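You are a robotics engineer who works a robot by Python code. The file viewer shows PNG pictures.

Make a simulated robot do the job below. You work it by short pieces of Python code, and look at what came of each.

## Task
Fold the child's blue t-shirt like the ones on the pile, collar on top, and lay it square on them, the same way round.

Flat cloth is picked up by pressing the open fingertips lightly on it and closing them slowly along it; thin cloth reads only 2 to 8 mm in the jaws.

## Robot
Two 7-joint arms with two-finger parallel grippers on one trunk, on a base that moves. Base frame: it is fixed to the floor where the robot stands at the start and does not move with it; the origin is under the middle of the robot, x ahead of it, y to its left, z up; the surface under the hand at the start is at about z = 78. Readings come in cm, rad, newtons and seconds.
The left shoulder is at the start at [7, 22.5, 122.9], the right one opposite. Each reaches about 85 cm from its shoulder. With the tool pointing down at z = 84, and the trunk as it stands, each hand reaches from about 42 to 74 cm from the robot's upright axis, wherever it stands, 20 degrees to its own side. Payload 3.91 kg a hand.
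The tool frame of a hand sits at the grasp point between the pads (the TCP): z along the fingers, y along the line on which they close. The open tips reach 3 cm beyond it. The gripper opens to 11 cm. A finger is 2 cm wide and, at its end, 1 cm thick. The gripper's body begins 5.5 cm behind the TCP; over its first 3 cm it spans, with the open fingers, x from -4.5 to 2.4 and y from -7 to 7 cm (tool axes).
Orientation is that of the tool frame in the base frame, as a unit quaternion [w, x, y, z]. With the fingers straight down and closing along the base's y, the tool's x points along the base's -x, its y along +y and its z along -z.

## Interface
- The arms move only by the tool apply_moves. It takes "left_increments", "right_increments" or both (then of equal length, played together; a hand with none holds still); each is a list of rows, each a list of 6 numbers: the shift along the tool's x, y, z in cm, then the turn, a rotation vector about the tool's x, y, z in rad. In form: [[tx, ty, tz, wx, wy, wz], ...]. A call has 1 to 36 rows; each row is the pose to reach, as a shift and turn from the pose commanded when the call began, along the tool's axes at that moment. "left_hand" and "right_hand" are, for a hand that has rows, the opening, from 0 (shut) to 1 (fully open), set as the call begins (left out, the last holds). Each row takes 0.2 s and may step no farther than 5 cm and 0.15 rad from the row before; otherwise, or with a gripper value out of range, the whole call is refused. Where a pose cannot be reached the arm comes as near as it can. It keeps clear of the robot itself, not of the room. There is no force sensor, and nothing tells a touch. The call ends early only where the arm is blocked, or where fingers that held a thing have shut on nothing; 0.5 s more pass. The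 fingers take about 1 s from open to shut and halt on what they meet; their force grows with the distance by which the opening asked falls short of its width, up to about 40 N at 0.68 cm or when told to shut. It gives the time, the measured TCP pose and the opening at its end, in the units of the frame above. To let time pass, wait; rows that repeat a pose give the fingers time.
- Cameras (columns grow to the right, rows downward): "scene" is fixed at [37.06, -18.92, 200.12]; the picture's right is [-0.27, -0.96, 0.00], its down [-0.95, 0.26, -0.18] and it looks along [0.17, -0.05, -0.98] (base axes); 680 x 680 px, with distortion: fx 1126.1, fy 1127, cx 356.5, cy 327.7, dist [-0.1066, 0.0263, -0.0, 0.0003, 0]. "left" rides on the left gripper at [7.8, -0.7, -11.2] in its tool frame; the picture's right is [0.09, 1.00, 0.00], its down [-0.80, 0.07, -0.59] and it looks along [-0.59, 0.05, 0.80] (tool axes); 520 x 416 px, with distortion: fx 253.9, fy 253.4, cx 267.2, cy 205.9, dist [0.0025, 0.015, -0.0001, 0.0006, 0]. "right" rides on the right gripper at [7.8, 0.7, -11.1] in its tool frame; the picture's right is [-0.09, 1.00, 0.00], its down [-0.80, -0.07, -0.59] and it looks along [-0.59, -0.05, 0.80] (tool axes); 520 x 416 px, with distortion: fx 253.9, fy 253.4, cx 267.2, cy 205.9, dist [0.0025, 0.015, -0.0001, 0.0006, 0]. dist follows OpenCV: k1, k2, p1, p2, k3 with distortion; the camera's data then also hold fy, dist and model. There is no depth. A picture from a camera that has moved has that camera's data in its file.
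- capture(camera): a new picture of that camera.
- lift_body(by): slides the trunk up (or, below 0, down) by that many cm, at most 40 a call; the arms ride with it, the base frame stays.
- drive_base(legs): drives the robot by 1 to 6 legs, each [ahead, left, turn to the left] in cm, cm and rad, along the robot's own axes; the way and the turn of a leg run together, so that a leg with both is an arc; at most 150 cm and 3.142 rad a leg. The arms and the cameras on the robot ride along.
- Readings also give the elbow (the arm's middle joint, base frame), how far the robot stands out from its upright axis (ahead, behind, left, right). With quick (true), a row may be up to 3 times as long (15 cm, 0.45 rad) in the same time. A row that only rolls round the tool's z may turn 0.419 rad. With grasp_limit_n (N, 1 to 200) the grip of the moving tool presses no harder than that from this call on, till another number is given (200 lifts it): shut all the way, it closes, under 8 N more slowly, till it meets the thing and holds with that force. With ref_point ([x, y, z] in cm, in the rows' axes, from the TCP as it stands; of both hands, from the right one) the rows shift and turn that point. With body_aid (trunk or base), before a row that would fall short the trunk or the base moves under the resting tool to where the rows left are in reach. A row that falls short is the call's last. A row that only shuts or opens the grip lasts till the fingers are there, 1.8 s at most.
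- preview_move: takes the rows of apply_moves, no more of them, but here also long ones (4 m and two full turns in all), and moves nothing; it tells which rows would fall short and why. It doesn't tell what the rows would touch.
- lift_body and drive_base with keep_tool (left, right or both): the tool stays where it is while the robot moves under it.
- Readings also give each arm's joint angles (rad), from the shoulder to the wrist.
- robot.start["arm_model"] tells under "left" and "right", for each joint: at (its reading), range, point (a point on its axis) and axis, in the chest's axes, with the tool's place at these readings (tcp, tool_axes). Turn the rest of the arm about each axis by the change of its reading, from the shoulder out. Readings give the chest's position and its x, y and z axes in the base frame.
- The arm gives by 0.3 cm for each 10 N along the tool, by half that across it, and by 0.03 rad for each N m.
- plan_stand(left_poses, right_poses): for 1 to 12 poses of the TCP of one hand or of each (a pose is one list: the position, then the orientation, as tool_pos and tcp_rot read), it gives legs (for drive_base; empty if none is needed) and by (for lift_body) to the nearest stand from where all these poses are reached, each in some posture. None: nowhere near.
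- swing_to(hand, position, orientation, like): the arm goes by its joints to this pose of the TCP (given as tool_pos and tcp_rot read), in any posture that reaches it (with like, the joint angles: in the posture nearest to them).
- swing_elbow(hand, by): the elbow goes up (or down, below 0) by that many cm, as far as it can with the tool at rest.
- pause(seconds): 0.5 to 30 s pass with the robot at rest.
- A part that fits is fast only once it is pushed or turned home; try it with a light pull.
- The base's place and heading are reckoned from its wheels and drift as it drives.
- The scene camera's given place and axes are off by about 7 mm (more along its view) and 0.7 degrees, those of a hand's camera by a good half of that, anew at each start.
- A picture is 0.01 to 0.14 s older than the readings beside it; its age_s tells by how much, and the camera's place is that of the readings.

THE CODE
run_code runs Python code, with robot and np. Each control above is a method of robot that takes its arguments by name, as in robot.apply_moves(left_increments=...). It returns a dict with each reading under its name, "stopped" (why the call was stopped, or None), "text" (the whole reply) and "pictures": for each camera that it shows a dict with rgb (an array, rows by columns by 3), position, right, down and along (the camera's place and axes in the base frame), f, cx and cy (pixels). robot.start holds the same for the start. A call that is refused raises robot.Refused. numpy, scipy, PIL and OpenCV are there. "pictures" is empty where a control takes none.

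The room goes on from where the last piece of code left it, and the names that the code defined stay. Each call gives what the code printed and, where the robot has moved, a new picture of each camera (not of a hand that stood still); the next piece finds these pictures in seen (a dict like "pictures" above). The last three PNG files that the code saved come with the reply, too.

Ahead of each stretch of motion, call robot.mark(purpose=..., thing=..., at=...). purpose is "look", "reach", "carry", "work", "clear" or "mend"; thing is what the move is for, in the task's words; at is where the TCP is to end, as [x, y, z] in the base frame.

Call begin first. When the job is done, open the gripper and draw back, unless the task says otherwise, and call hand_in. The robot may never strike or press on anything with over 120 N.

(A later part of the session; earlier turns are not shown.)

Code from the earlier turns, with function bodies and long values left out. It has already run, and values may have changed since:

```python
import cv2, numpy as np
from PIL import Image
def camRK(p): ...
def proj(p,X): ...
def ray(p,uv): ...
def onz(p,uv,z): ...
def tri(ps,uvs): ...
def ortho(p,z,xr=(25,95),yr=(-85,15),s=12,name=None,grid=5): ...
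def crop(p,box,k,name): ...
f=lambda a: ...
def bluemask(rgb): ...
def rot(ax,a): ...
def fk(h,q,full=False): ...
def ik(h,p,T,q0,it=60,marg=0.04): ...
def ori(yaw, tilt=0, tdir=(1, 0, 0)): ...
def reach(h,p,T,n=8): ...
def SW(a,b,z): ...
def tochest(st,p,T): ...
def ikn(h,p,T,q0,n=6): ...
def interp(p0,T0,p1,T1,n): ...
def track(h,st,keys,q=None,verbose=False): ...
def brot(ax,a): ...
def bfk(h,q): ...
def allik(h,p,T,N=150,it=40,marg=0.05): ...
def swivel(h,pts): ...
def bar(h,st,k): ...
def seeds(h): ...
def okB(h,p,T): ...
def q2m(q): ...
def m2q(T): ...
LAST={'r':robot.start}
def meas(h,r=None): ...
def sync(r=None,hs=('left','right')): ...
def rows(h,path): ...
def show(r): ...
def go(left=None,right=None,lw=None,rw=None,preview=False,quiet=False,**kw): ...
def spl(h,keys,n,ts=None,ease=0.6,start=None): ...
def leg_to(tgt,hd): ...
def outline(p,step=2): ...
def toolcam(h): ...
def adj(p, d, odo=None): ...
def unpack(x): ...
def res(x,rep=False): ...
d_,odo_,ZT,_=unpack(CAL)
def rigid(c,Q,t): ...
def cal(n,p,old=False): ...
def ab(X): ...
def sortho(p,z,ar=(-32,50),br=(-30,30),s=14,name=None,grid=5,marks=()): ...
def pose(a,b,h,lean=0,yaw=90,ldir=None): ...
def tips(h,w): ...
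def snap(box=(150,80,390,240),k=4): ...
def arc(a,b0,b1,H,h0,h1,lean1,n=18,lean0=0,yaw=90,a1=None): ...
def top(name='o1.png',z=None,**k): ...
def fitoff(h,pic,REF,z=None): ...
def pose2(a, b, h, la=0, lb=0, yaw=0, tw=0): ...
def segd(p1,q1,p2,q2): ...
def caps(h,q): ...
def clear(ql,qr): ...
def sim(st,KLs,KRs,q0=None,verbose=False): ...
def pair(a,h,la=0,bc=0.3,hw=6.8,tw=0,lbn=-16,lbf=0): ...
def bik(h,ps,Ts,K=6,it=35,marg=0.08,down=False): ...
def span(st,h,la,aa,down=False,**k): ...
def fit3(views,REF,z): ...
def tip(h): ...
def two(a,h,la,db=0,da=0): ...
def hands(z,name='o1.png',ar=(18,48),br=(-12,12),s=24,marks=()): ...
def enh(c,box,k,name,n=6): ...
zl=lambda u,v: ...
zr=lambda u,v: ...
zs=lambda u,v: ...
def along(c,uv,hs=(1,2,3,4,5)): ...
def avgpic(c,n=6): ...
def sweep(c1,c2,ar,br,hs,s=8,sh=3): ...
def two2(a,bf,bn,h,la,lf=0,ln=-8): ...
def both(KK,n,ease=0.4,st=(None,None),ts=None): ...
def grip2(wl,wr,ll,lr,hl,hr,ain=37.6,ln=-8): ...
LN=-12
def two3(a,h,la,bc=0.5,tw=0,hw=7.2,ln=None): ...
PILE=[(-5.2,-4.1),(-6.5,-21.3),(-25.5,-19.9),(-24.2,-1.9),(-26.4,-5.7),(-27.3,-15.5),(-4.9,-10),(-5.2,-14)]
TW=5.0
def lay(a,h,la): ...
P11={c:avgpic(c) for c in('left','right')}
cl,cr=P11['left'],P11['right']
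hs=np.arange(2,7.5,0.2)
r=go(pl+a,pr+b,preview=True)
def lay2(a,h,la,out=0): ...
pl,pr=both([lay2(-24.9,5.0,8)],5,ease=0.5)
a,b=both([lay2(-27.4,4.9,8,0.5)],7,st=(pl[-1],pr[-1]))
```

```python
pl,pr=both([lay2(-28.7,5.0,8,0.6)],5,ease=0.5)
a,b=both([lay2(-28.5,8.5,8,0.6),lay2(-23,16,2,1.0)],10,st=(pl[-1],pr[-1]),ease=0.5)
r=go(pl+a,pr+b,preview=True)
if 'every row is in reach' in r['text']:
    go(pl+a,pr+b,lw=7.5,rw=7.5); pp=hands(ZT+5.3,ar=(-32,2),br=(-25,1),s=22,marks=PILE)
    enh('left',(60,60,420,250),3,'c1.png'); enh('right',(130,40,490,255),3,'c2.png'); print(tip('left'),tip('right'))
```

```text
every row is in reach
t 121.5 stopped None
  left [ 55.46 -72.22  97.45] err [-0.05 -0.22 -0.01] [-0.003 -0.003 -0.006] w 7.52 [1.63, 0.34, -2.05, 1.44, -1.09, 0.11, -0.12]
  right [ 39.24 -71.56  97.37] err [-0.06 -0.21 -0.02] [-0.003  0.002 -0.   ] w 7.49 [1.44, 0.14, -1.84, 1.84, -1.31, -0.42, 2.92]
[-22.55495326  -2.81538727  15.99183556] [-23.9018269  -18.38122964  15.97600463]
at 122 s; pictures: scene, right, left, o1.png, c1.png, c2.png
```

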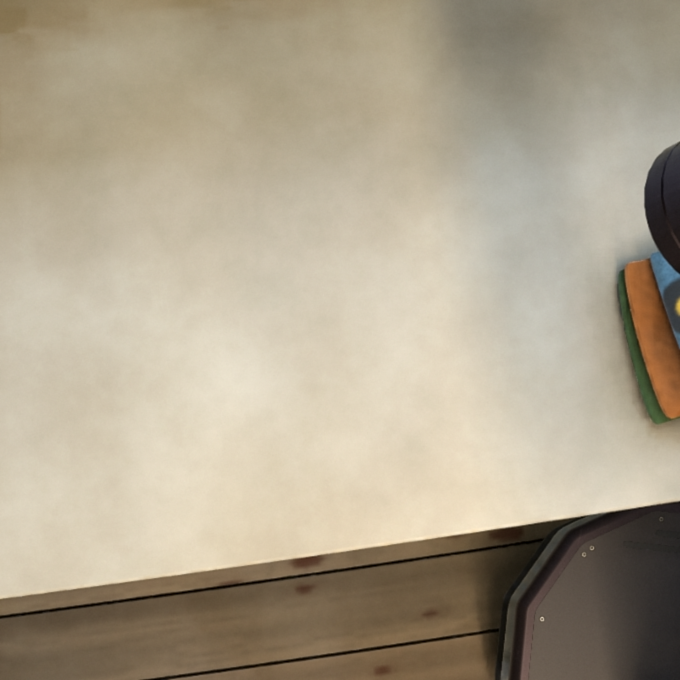

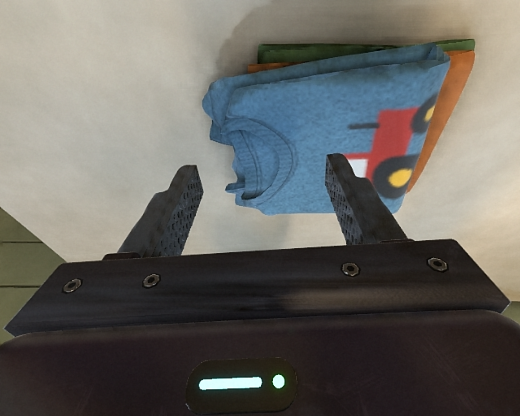

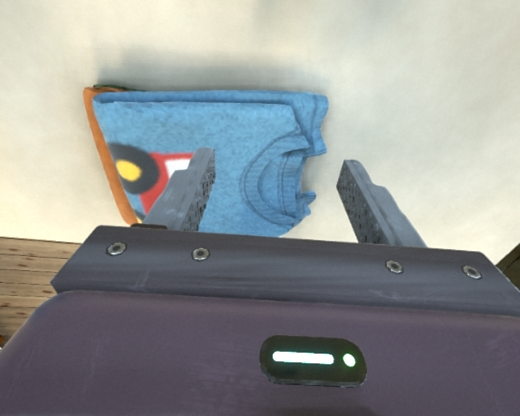

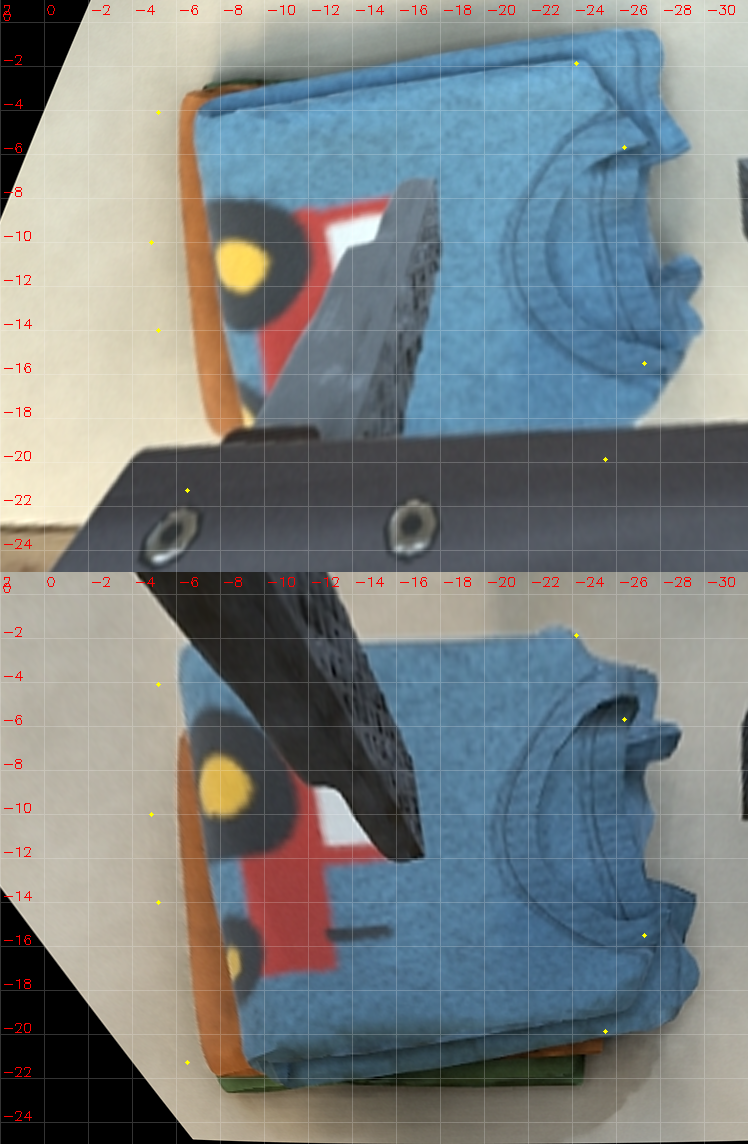

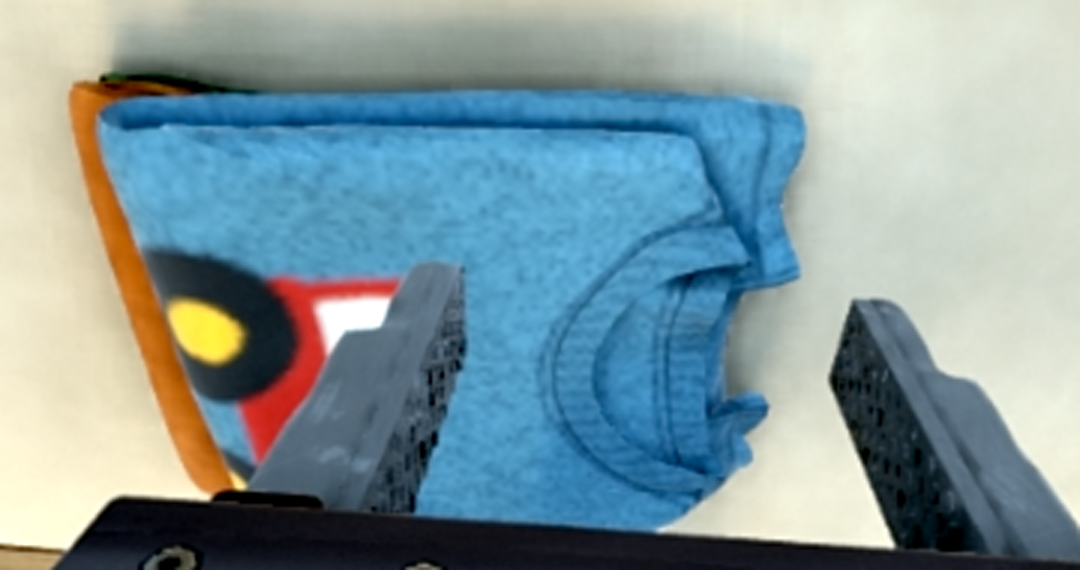

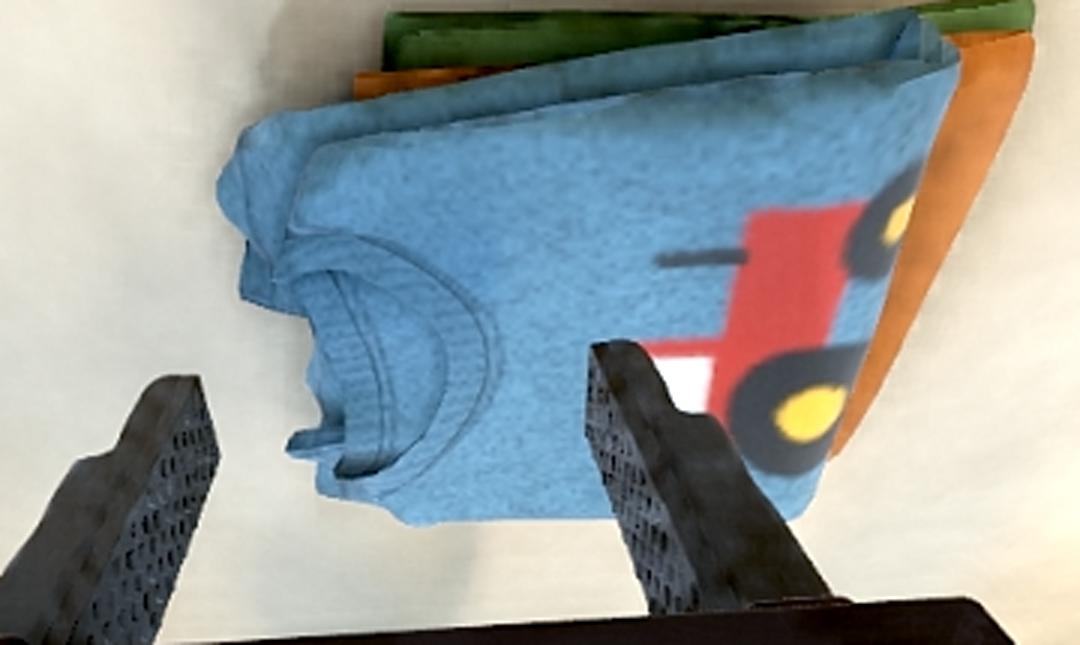

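```python
x0,y0,hd=LAST['r']['robot x, y, heading']; c=ab(np.r_[x0,y0,0])[0]
lg=leg_to(SW(c[0]+12.5,c[1]-1.2,0),hd); print(c,lg)
robot.mark(purpose="reach",thing="fold of the blue t-shirt, to square it on the pile",at=SW(-8,-12.5,ZT+7.5).tolist())
r=robot.drive_base(legs=[lg]); sync(r); print(r['stopped'],r['robot x, y, heading']); print(tip('left'),tip('right'))
P12={c:avgpic(c,3) for c in('left','right','scene')}
for c in P12: P12[c]['rgb']=P12[c]['rgb'].clip(0,255).astype(np.uint8)
Image.fromarray(np.vstack([np.hstack([sortho(P12[c],ZT+h,ar=(-14,2),br=(-25,1),s=22,grid=2,marks=PILE) for c in P12]) for h in(3.2,5.0)])).save('o1.png')
```

```text
[-17.91252659 -55.09932774] [-4.2891097751073115, 11.802268313213313, 0.0]
None [4.7, -48.6, -0.38]
[-9.78170043 -3.91912618 15.98183008] [-11.18731238 -19.50652482  16.00749092]
at 123 s; pictures: scene, right, left, o1.png
```

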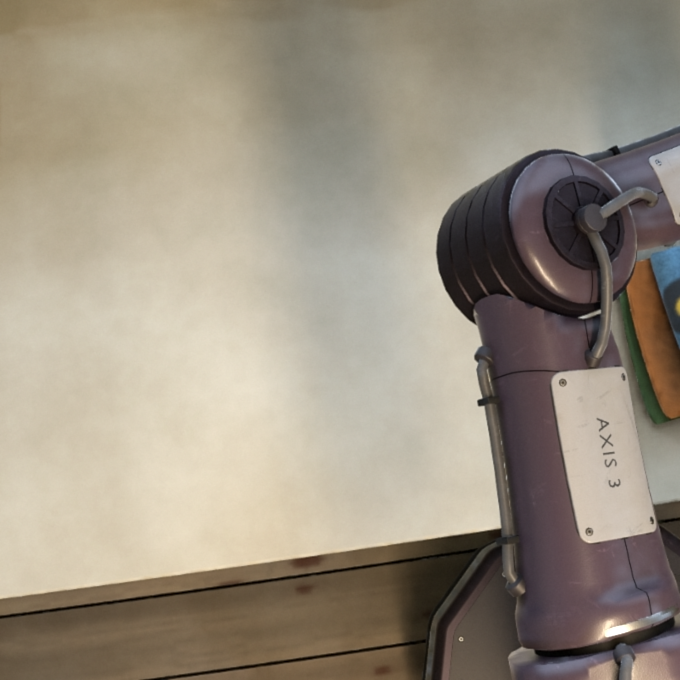

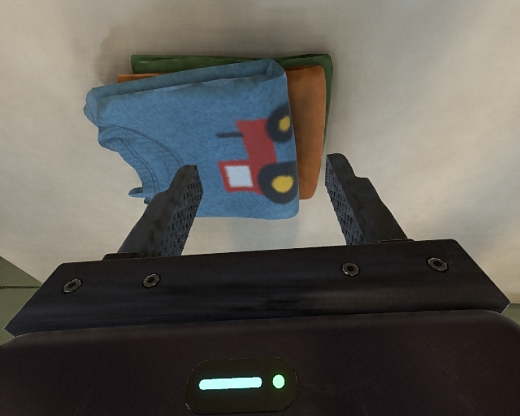

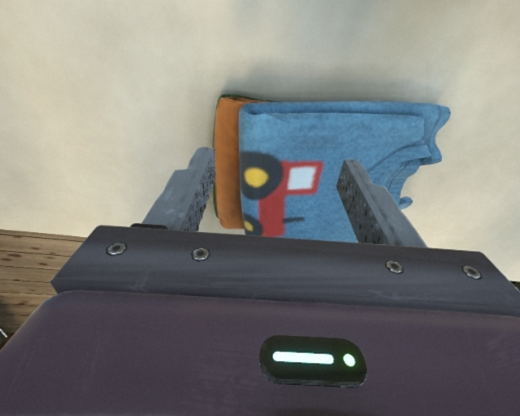

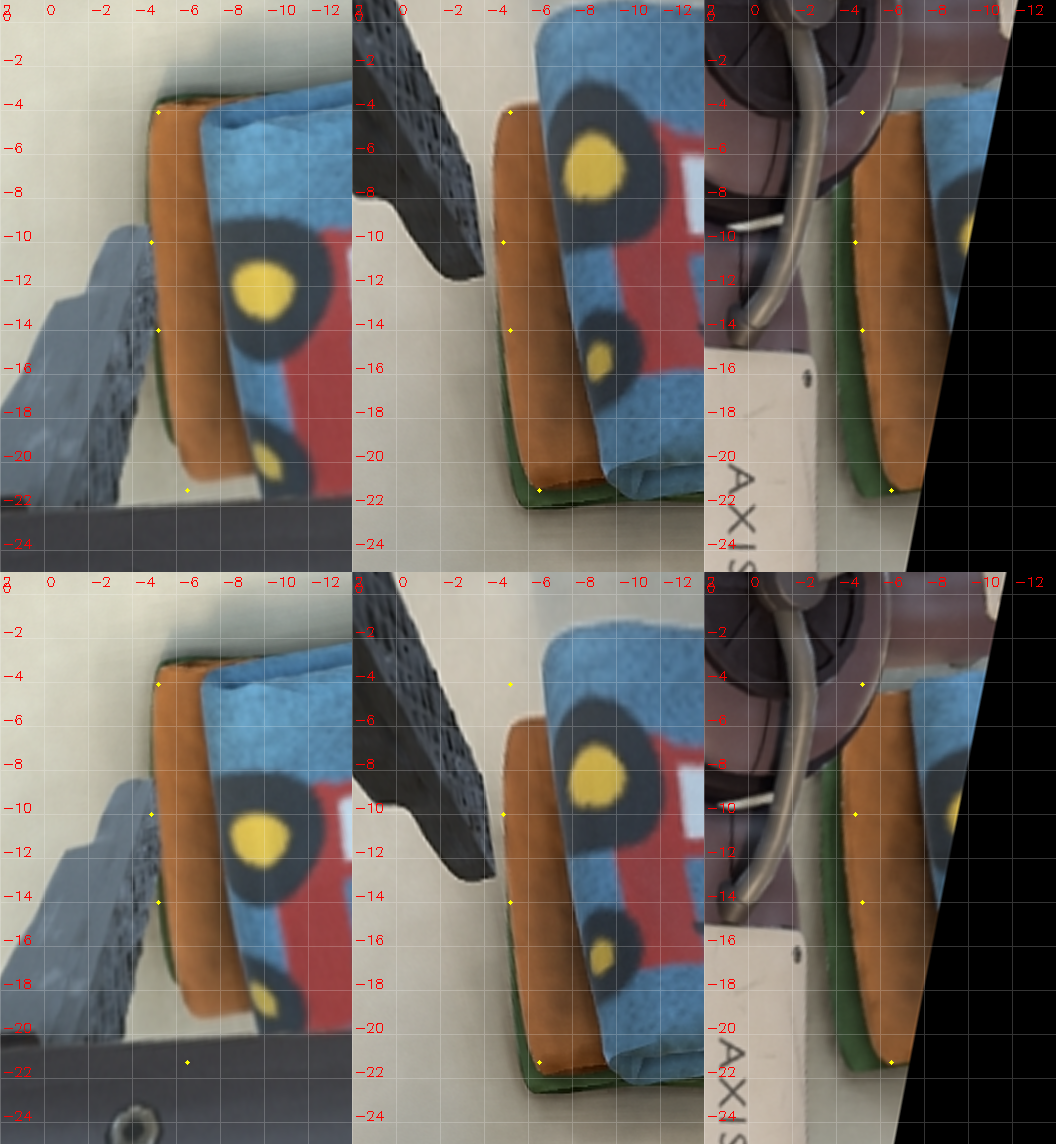

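```python
def fo(a,h,la,tw=8.3,bc=-12.45):
    s,c=np.sin(np.radians(tw)),np.cos(np.radians(tw)); hw=7.15
    return pose2(a+hw*s,bc+hw*c,h,la,0,180,tw),pose2(a-hw*s,bc-hw*c,h+0.05,la,LN,0,tw)
pl,pr=both([fo(-9.15,8.5,9),fo(-9.15,4.55,11)],11,ease=0.6)
rest=[fo(-10,4.4,12),fo(-10.9,4.3,12),fo(-10.9,5.5,10),fo(-8,5.3,8,4.5,-12.7),fo(-4.5,6,0,4.5,-13),fo(-4.5,12,-3,4.5,-13)]
r=go(pl+[k[0] for k in rest],pr+[k[1] for k in rest],preview=True)
if 'every row is in reach' in r['text']:
    go(pl,pr,lw=5,rw=5); snap(box=(130,80,420,250),k=3); print(tip('left'),tip('right'))
```

```text
every row is in reach
t 126.0 stopped None
  left [ 54.81 -57.25  85.99] err [ 0.07 -0.13  0.03] [-0.002  0.002 -0.002] w 5.02 [1.38, 0.45, -2.09, 1.4, -0.76, -0.03, -0.22]
  right [ 39.84 -57.55  85.94] err [ 0.02 -0.16 -0.  ] [ 0.003  0.006 -0.002] w 4.98 [1.25, -0.09, -2.06, 1.48, -1.2, -0.54, 2.78]
[-8.2496069  -5.29791246  4.58614784] [-10.33029817 -19.50718847   4.59404331]
at 126 s; pictures: scene, right, left, hands.png
```

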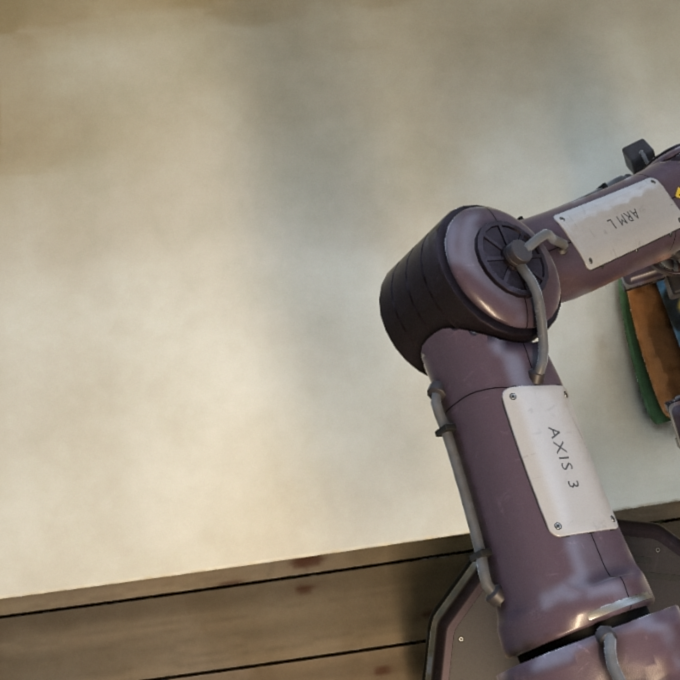

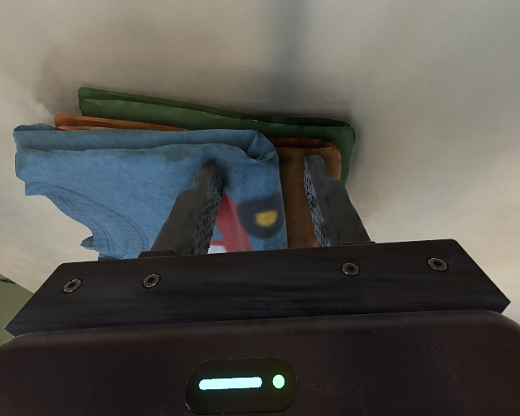

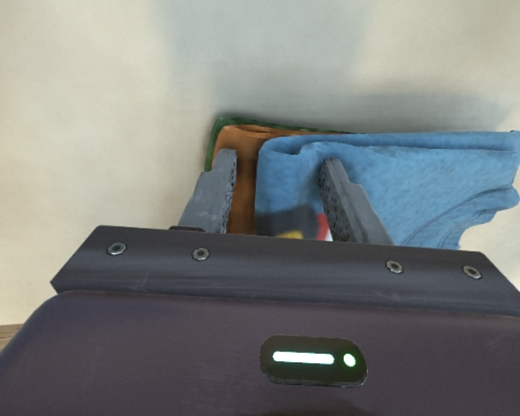

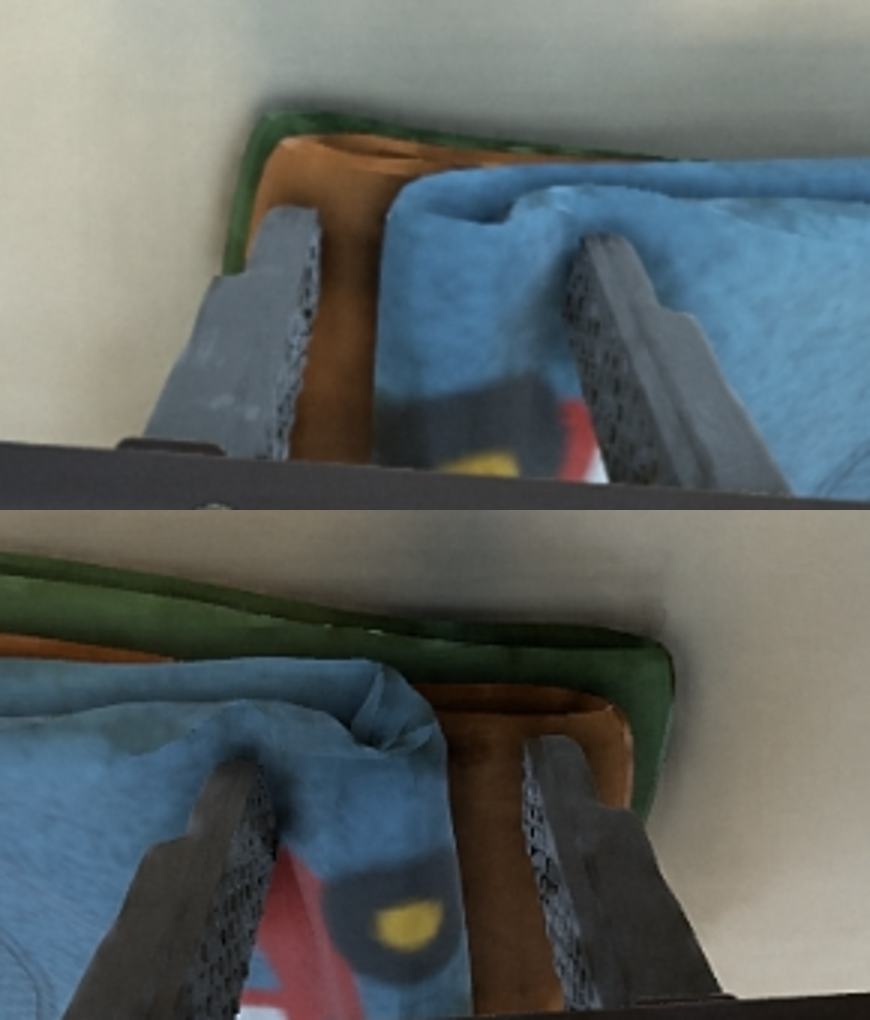

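```python
for w in (3.5,2.4,0):
    k=fo(-9.15-2.45+max(w,1.2)/2,4.3,11.5); n=2 if w else 4
    try: r=go([k[0]]*n,[k[1]]*n,lw=w,rw=w,quiet=True)
    except RuntimeError: r=LAST['r']
    print(w,r['left_grip_width'],r['right_grip_width'],tip('left').round(2),tip('right').round(2))
snap(box=(130,80,420,250),k=3)
```

```text
3.5 3.53 3.46 [-8.98 -5.31  4.4 ] [-10.99 -19.52   4.38]
2.4 2.32 2.24 [-9.72 -5.31  4.52] [-11.6  -19.54   4.41]
0 0.8 0.84 [-10.26  -5.41   4.67] [-12.18 -19.48   4.53]
at 129 s; pictures: scene, right, left, hands.png
```

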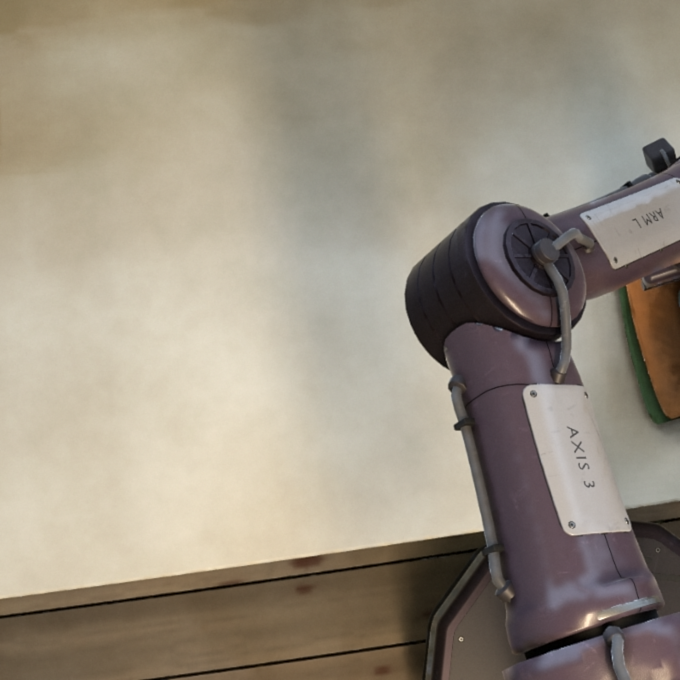

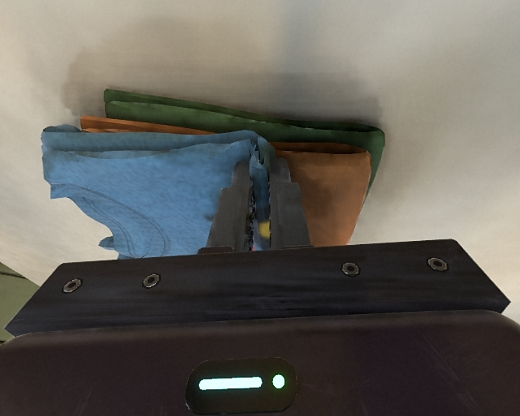

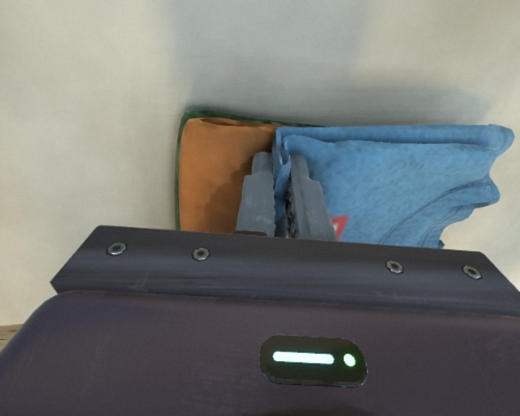

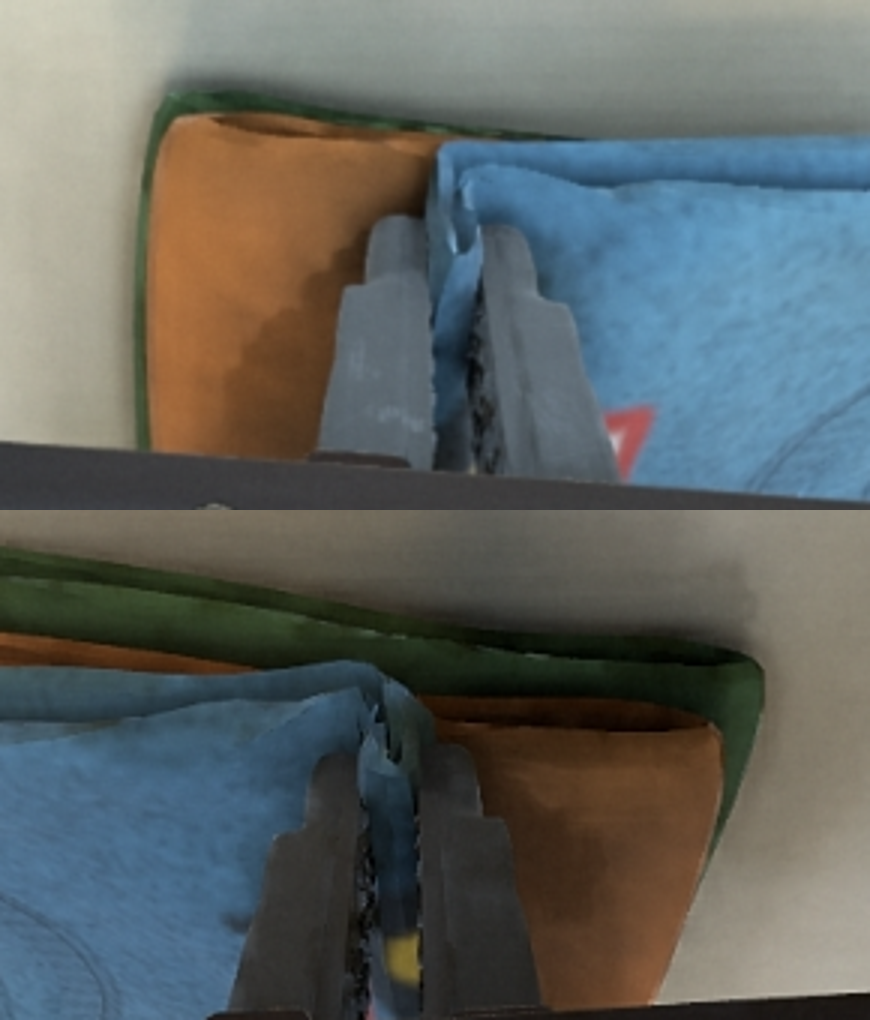

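```python
pl,pr=both([fo(-10.7,5.6,11.5,7.8,-12.5),fo(-8.15,5.6,11.5,4.0,-12.7)],10,ease=0.6)
r=go(pl,pr,preview=True)
if 'every row is in reach' in r['text']:
    robot.mark(purpose="carry",thing="folded blue t-shirt, square on the pile",at=pl[-1][0].tolist())
    go(pl,pr); hands(ZT+4.3,ar=(-32,2),br=(-25,1),s=22,marks=PILE); print(tip('left'),tip('right'))
```

```text
every row is in reach
t 131.6 stopped None
  left [ 54.69 -56.72  86.99] err [ 0.03 -0.12 -0.01] [-0.002  0.004  0.001] w 0.76 [1.42, 0.48, -2.11, 1.44, -0.75, -0.0, -0.27]
  right [ 39.76 -55.9   86.96] err [ 0.   -0.14 -0.03] [0.001 0.003 0.006] w 0.84 [1.23, -0.15, -2.02, 1.44, -1.28, -0.54, 2.88]
[-7.76816175 -5.53233777  5.59108008] [ -8.77995378 -19.81811814   5.62200031]
at 132 s; pictures: scene, right, left, o1.png
```

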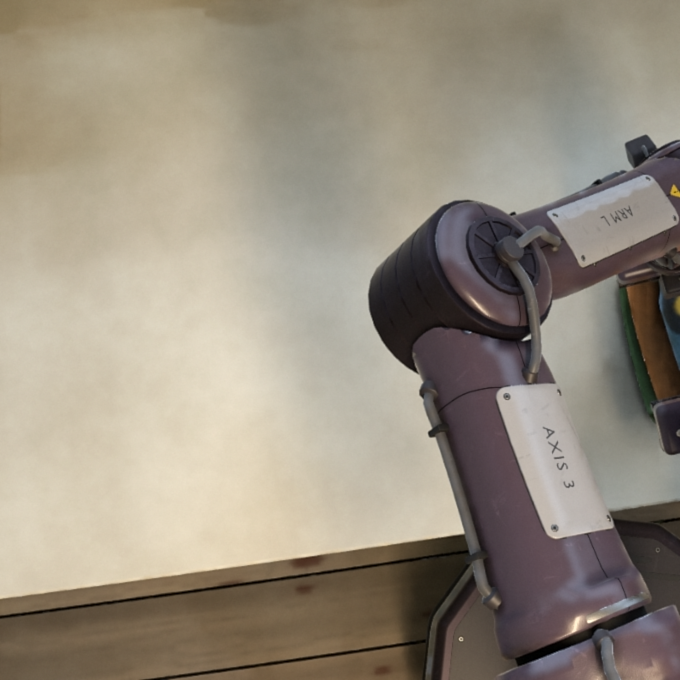

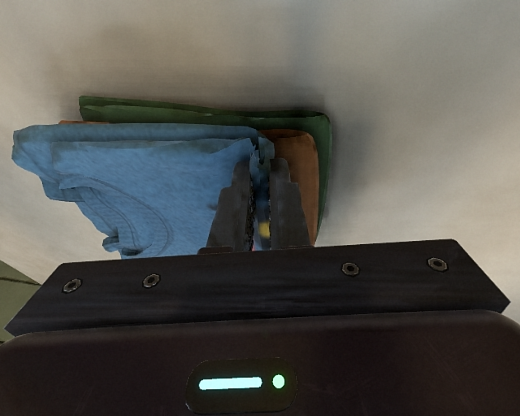

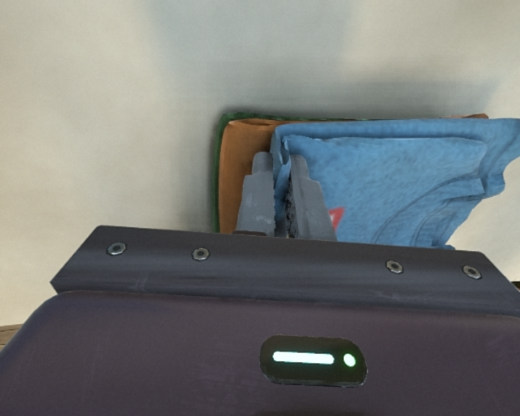

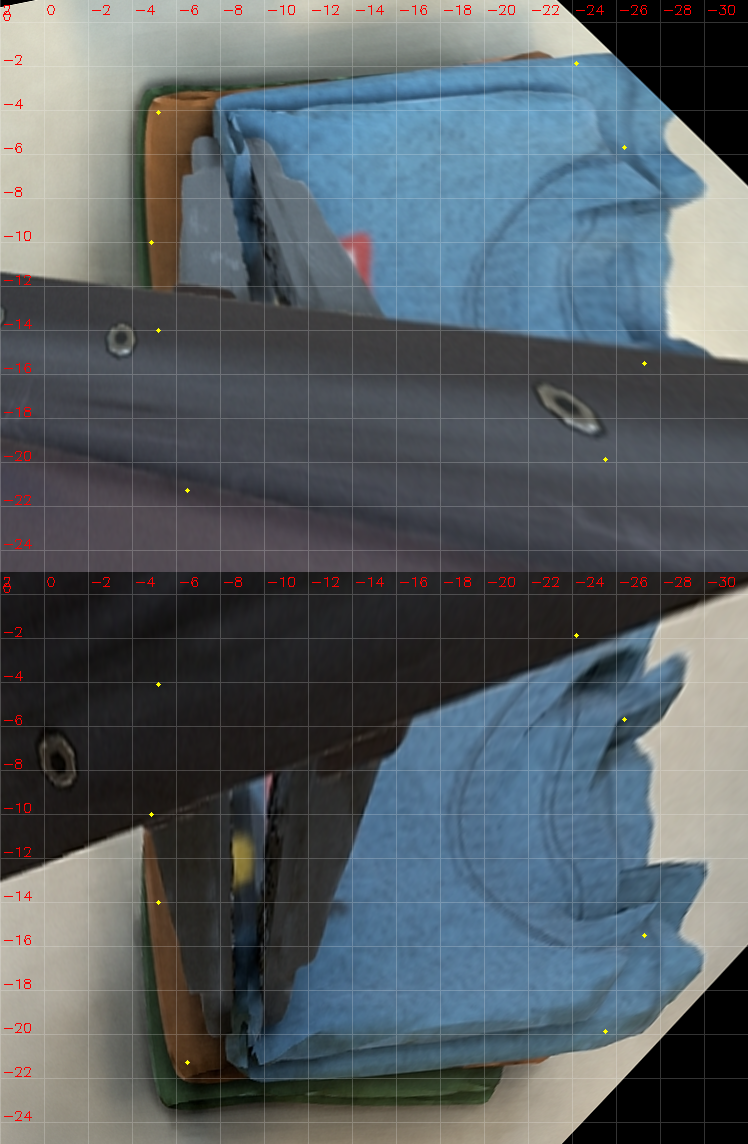

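```python
P13={c:avgpic(c,4) for c in('left','right')}
for c in P13: P13[c]['rgb']=P13[c]['rgb'].clip(0,255).astype(np.uint8)
def z2(p,box,k):
    im=p['rgb'][box[1]:box[3],box[0]:box[2]].astype(float); im=np.clip((im-20)/(np.percentile(im,70)+25),0,1)*255
    return cv2.resize(im.astype(np.uint8),None,fx=k,fy=k,interpolation=cv2.INTER_CUBIC)
Image.fromarray(np.hstack([z2(P13['left'],(400,105,520,265),5),z2(P13['right'],(0,105,160,265),5)])).save('c1.png')
Image.fromarray(np.hstack([z2(P12['left'],(350,85,470,245),5),z2(P12['right'],(60,60,220,220),5)])).save('c2.png')
```

```text
at 132 s; pictures: c1.png, c2.png
```

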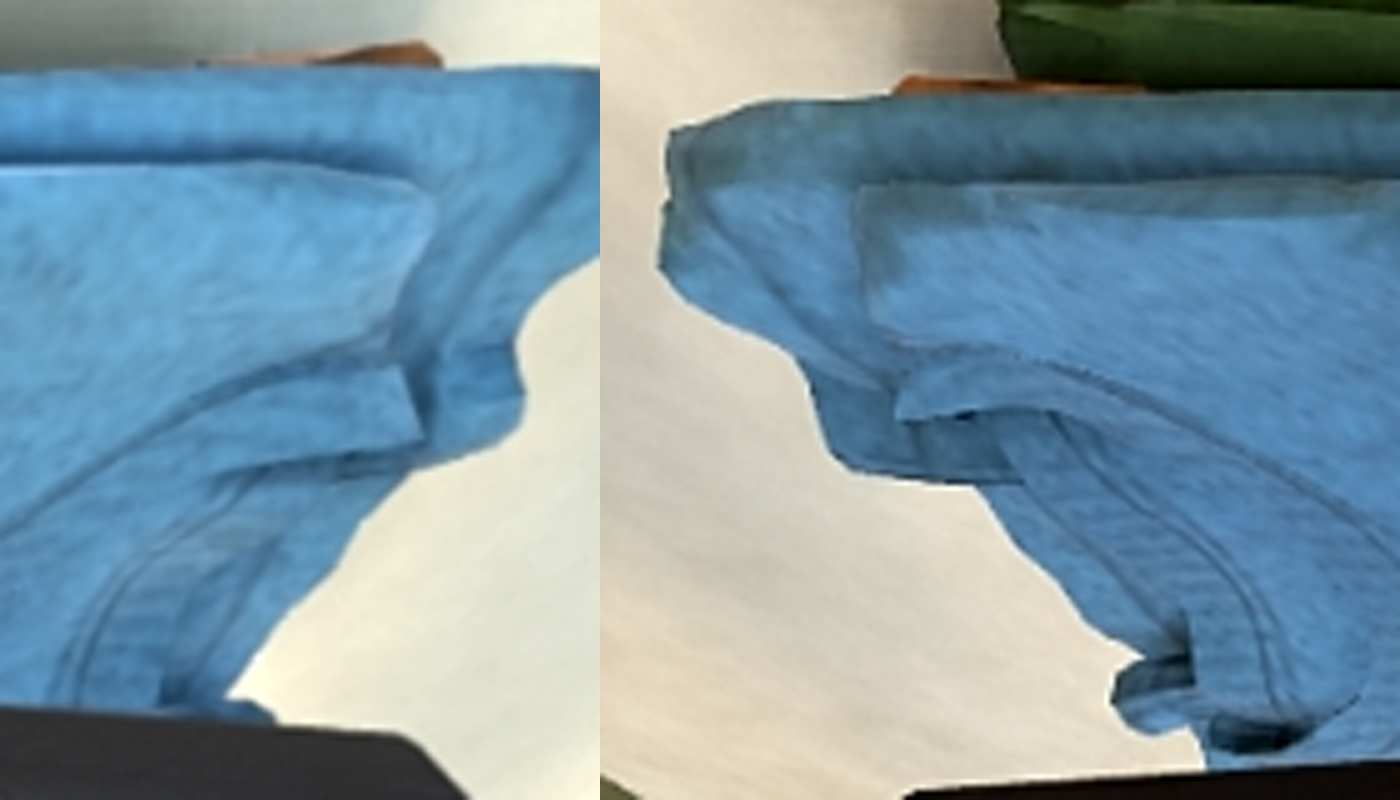

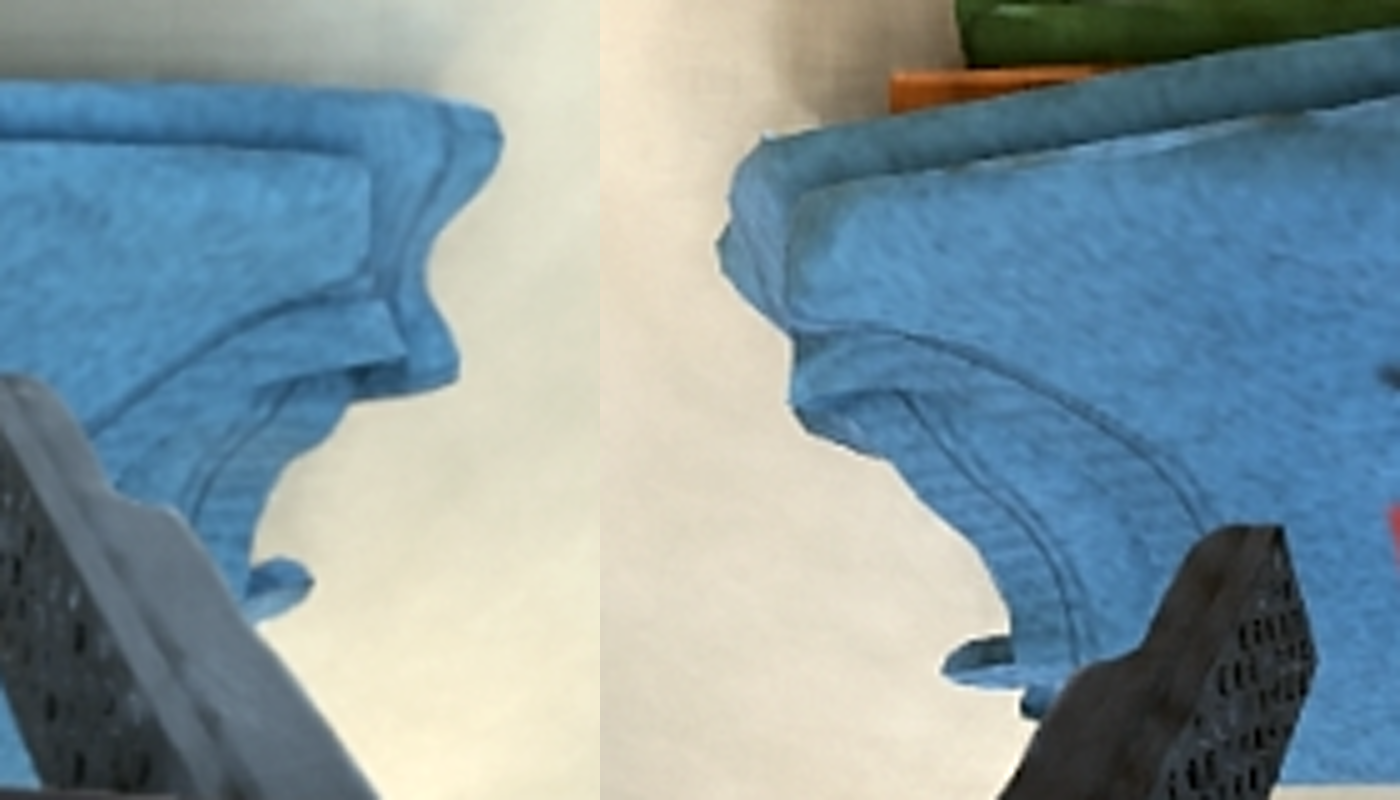

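```python
a13=lambda u,v:(400+u/5-.5,105+v/5-.5); b13=lambda u,v:((u-600)/5-.5,105+v/5-.5)
a12=lambda u,v:(350+u/5-.5,85+v/5-.5); b12=lambda u,v:(60+(u-600)/5-.5,60+v/5-.5)
for nm,P_,l,r_ in (('far flap before',P12,a12(457,372),b12(943,672)),('far flap now',P13,a13(522,420),b13(1110,705)),('near flap before',P12,a12(310,575),b12(805,425)),('near flap now',P13,a13(265,708),b13(840,465)),('far collar tip before',P12,a12(405,358),b12(1022,705)),('far collar tip now',P13,a13(422,440),b13(1210,725))):
    X,e=tri([P_['left'],P_['right']],[l,r_]); print(nm,ab(X).round(2),(X[2]-ZT).round(2),np.round(e,2))
print('hem mid now',along(P13['left'],a13(290,612),(4,4.5,5)),along(P13['right'],b13(1055,590),(4,4.5,5)))
print('neck now',along(P13['left'],a13(185,610),(5,5.5,6)),along(P13['right'],b13(1120,560),(5,5.5,6)))
print('neck before',along(P12['left'],a12(262,510),(5,5.5,6)),along(P12['right'],b12(980,555),(5,5.5,6)))
```

```text
far flap before [[-29.43  -5.65]] 4.81 [0.21 0.21]
far flap now [[-27.16  -6.42]] 5.64 [0.21 0.21]
near flap before [[-30.55 -12.21]] 3.16 [0.15 0.15]
near flap now [[-28.24 -13.77]] 5.21 [0.11 0.11]
far collar tip before [[-27.31  -5.24]] 5.62 [0.29 0.29]
far collar tip now [[-24.66  -6.59]] 5.94 [0.35 0.35]
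hem mid now [(-28.8, -12.2, 4.0), (-27.9, -11.7, 4.5), (-27.1, -11.3, 5.0)] [(-28.2, -8.5, 4.0), (-27.4, -9.3, 4.5), (-26.5, -10.1, 5.0)]
neck now [(-24.6, -11.2, 5.0), (-23.8, -10.7, 5.5), (-23.1, -10.3, 6.0)] [(-24.3, -11.5, 5.0), (-23.6, -12.3, 5.5), (-22.9, -13.1, 6.0)]
neck before [(-27.0, -9.6, 5.0), (-26.6, -9.4, 5.5), (-26.3, -9.1, 6.0)] [(-26.5, -10.0, 5.0), (-26.2, -10.5, 5.5), (-25.8, -10.9, 6.0)]
at 132 s; pictures: none, as the robot has not moved
```

```python
pl,pr=both([fo(-7.3,5.5,11,4.0,-12.6)],4,ease=0.5)
a,b=both([fo(-4.2,6.6,2,4.0,-12.8),fo(-5.0,11.5,0,4.5,-12.7)],10,st=(pl[-1],pr[-1]),ease=0.4)
r=go(pl+a,pr+b,preview=True)
if 'every row is in reach' in r['text']:
    go(pl,pr,quiet=True)
    robot.mark(purpose="clear",thing="fold of the blue t-shirt",at=a[-1][0].tolist())
    go(a,b,lw=7.5,rw=7.5); hands(ZT+5,ar=(-32,2),br=(-25,1),s=22,marks=PILE); print(tip('left'),tip('right'))
```

```text
every row is in reach
t 135.1 stopped None
  left [ 54.98 -54.16  92.98] err [-0.05 -0.15  0.02] [-0.004  0.    -0.005] w 7.49 [1.58, 0.45, -2.12, 1.53, -1.02, 0.03, -0.16]
  right [ 40.12 -53.48  92.95] err [ 0.   -0.19  0.01] [-0.001 -0.001 -0.002] w 7.45 [1.28, -0.0, -1.84, 1.65, -1.27, -0.52, 2.87]
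[-4.60081127 -5.59794642 11.51968947] [ -5.75247684 -19.80026061  11.55588969]
at 135 s; pictures: scene, right, left, o1.png
```

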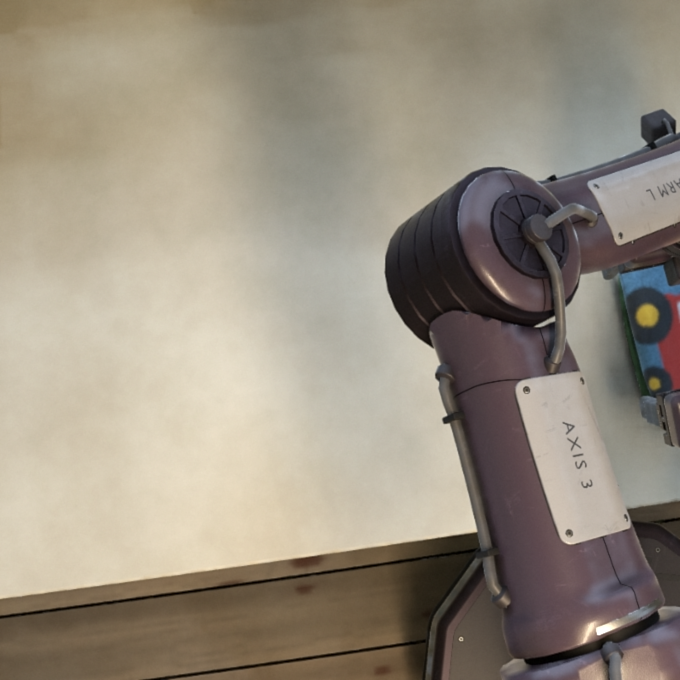

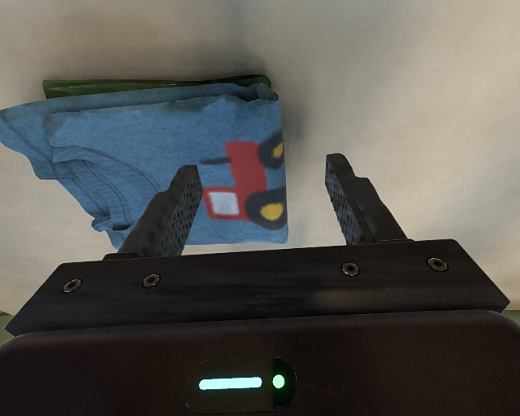

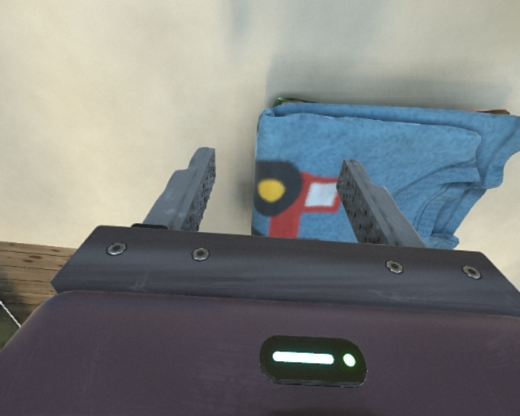

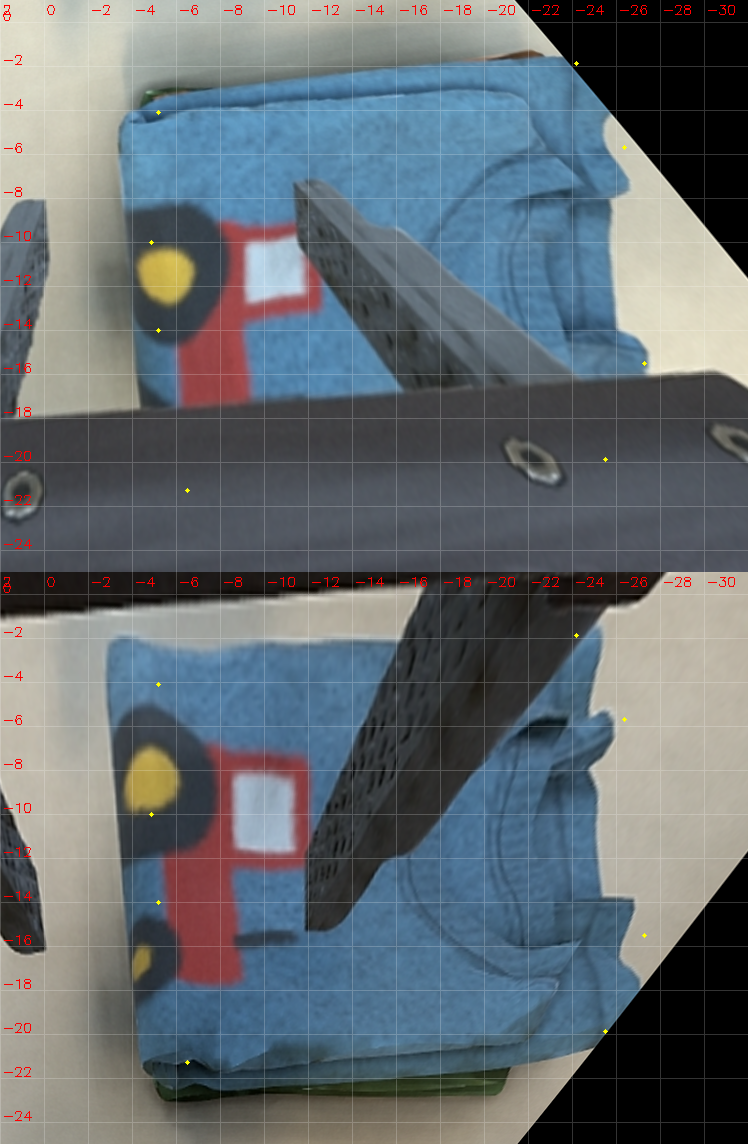

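```python
def sh(d,h,la,out=0):
    return pose2(-18.7-d,-4.9+0.08*d+out,h,la,0,180,4.5),pose2(-19.4-d,-18.9+0.08*d-0.3*out,h,la,LN,0,4.5)
pl,pr=both([sh(-1.2,9.5,6),sh(0,4.48,9)],13,ease=0.6)
a,b=both([sh(3.4,4.48,9,0.5)],8,st=(pl[-1],pr[-1]),ease=0.5); pl+=a; pr+=b
a,b=both([sh(3.2,8,9,0.5),sh(-3,15,3,0.8)],10,st=(pl[-1],pr[-1]),ease=0.5)
r=go(pl+a,pr+b,preview=True)
if 'every row is in reach' in r['text']:
    robot.mark(purpose="work",thing="even the halves of the folded blue t-shirt",at=pl[-1][0].tolist())
    go(pl,pr,lw=0.0,rw=0.0); hands(ZT+5,ar=(-32,2),br=(-25,1),s=22,marks=PILE); print(tip('left'),tip('right'))
```

```text
every row is in reach
t 139.6 stopped None
  left [ 54.27 -71.32  86.15] err [ 0.03 -0.07  0.25] [ 0.009  0.002 -0.004] w 0.0 [1.31, -0.06, -2.08, 0.82, -0.89, 0.16, -0.23]
  right [ 39.02 -70.    86.03] err [0.02 0.06 0.19] [ 0.011 -0.006  0.001] w 0.0 [1.26, 0.35, -2.02, 1.69, -1.04, -0.61, 2.53]
[-22.14270356  -4.10089089   4.7225699 ] [-22.69909063 -18.75134093   4.66966679]
at 140 s; pictures: scene, right, left, o1.png
```

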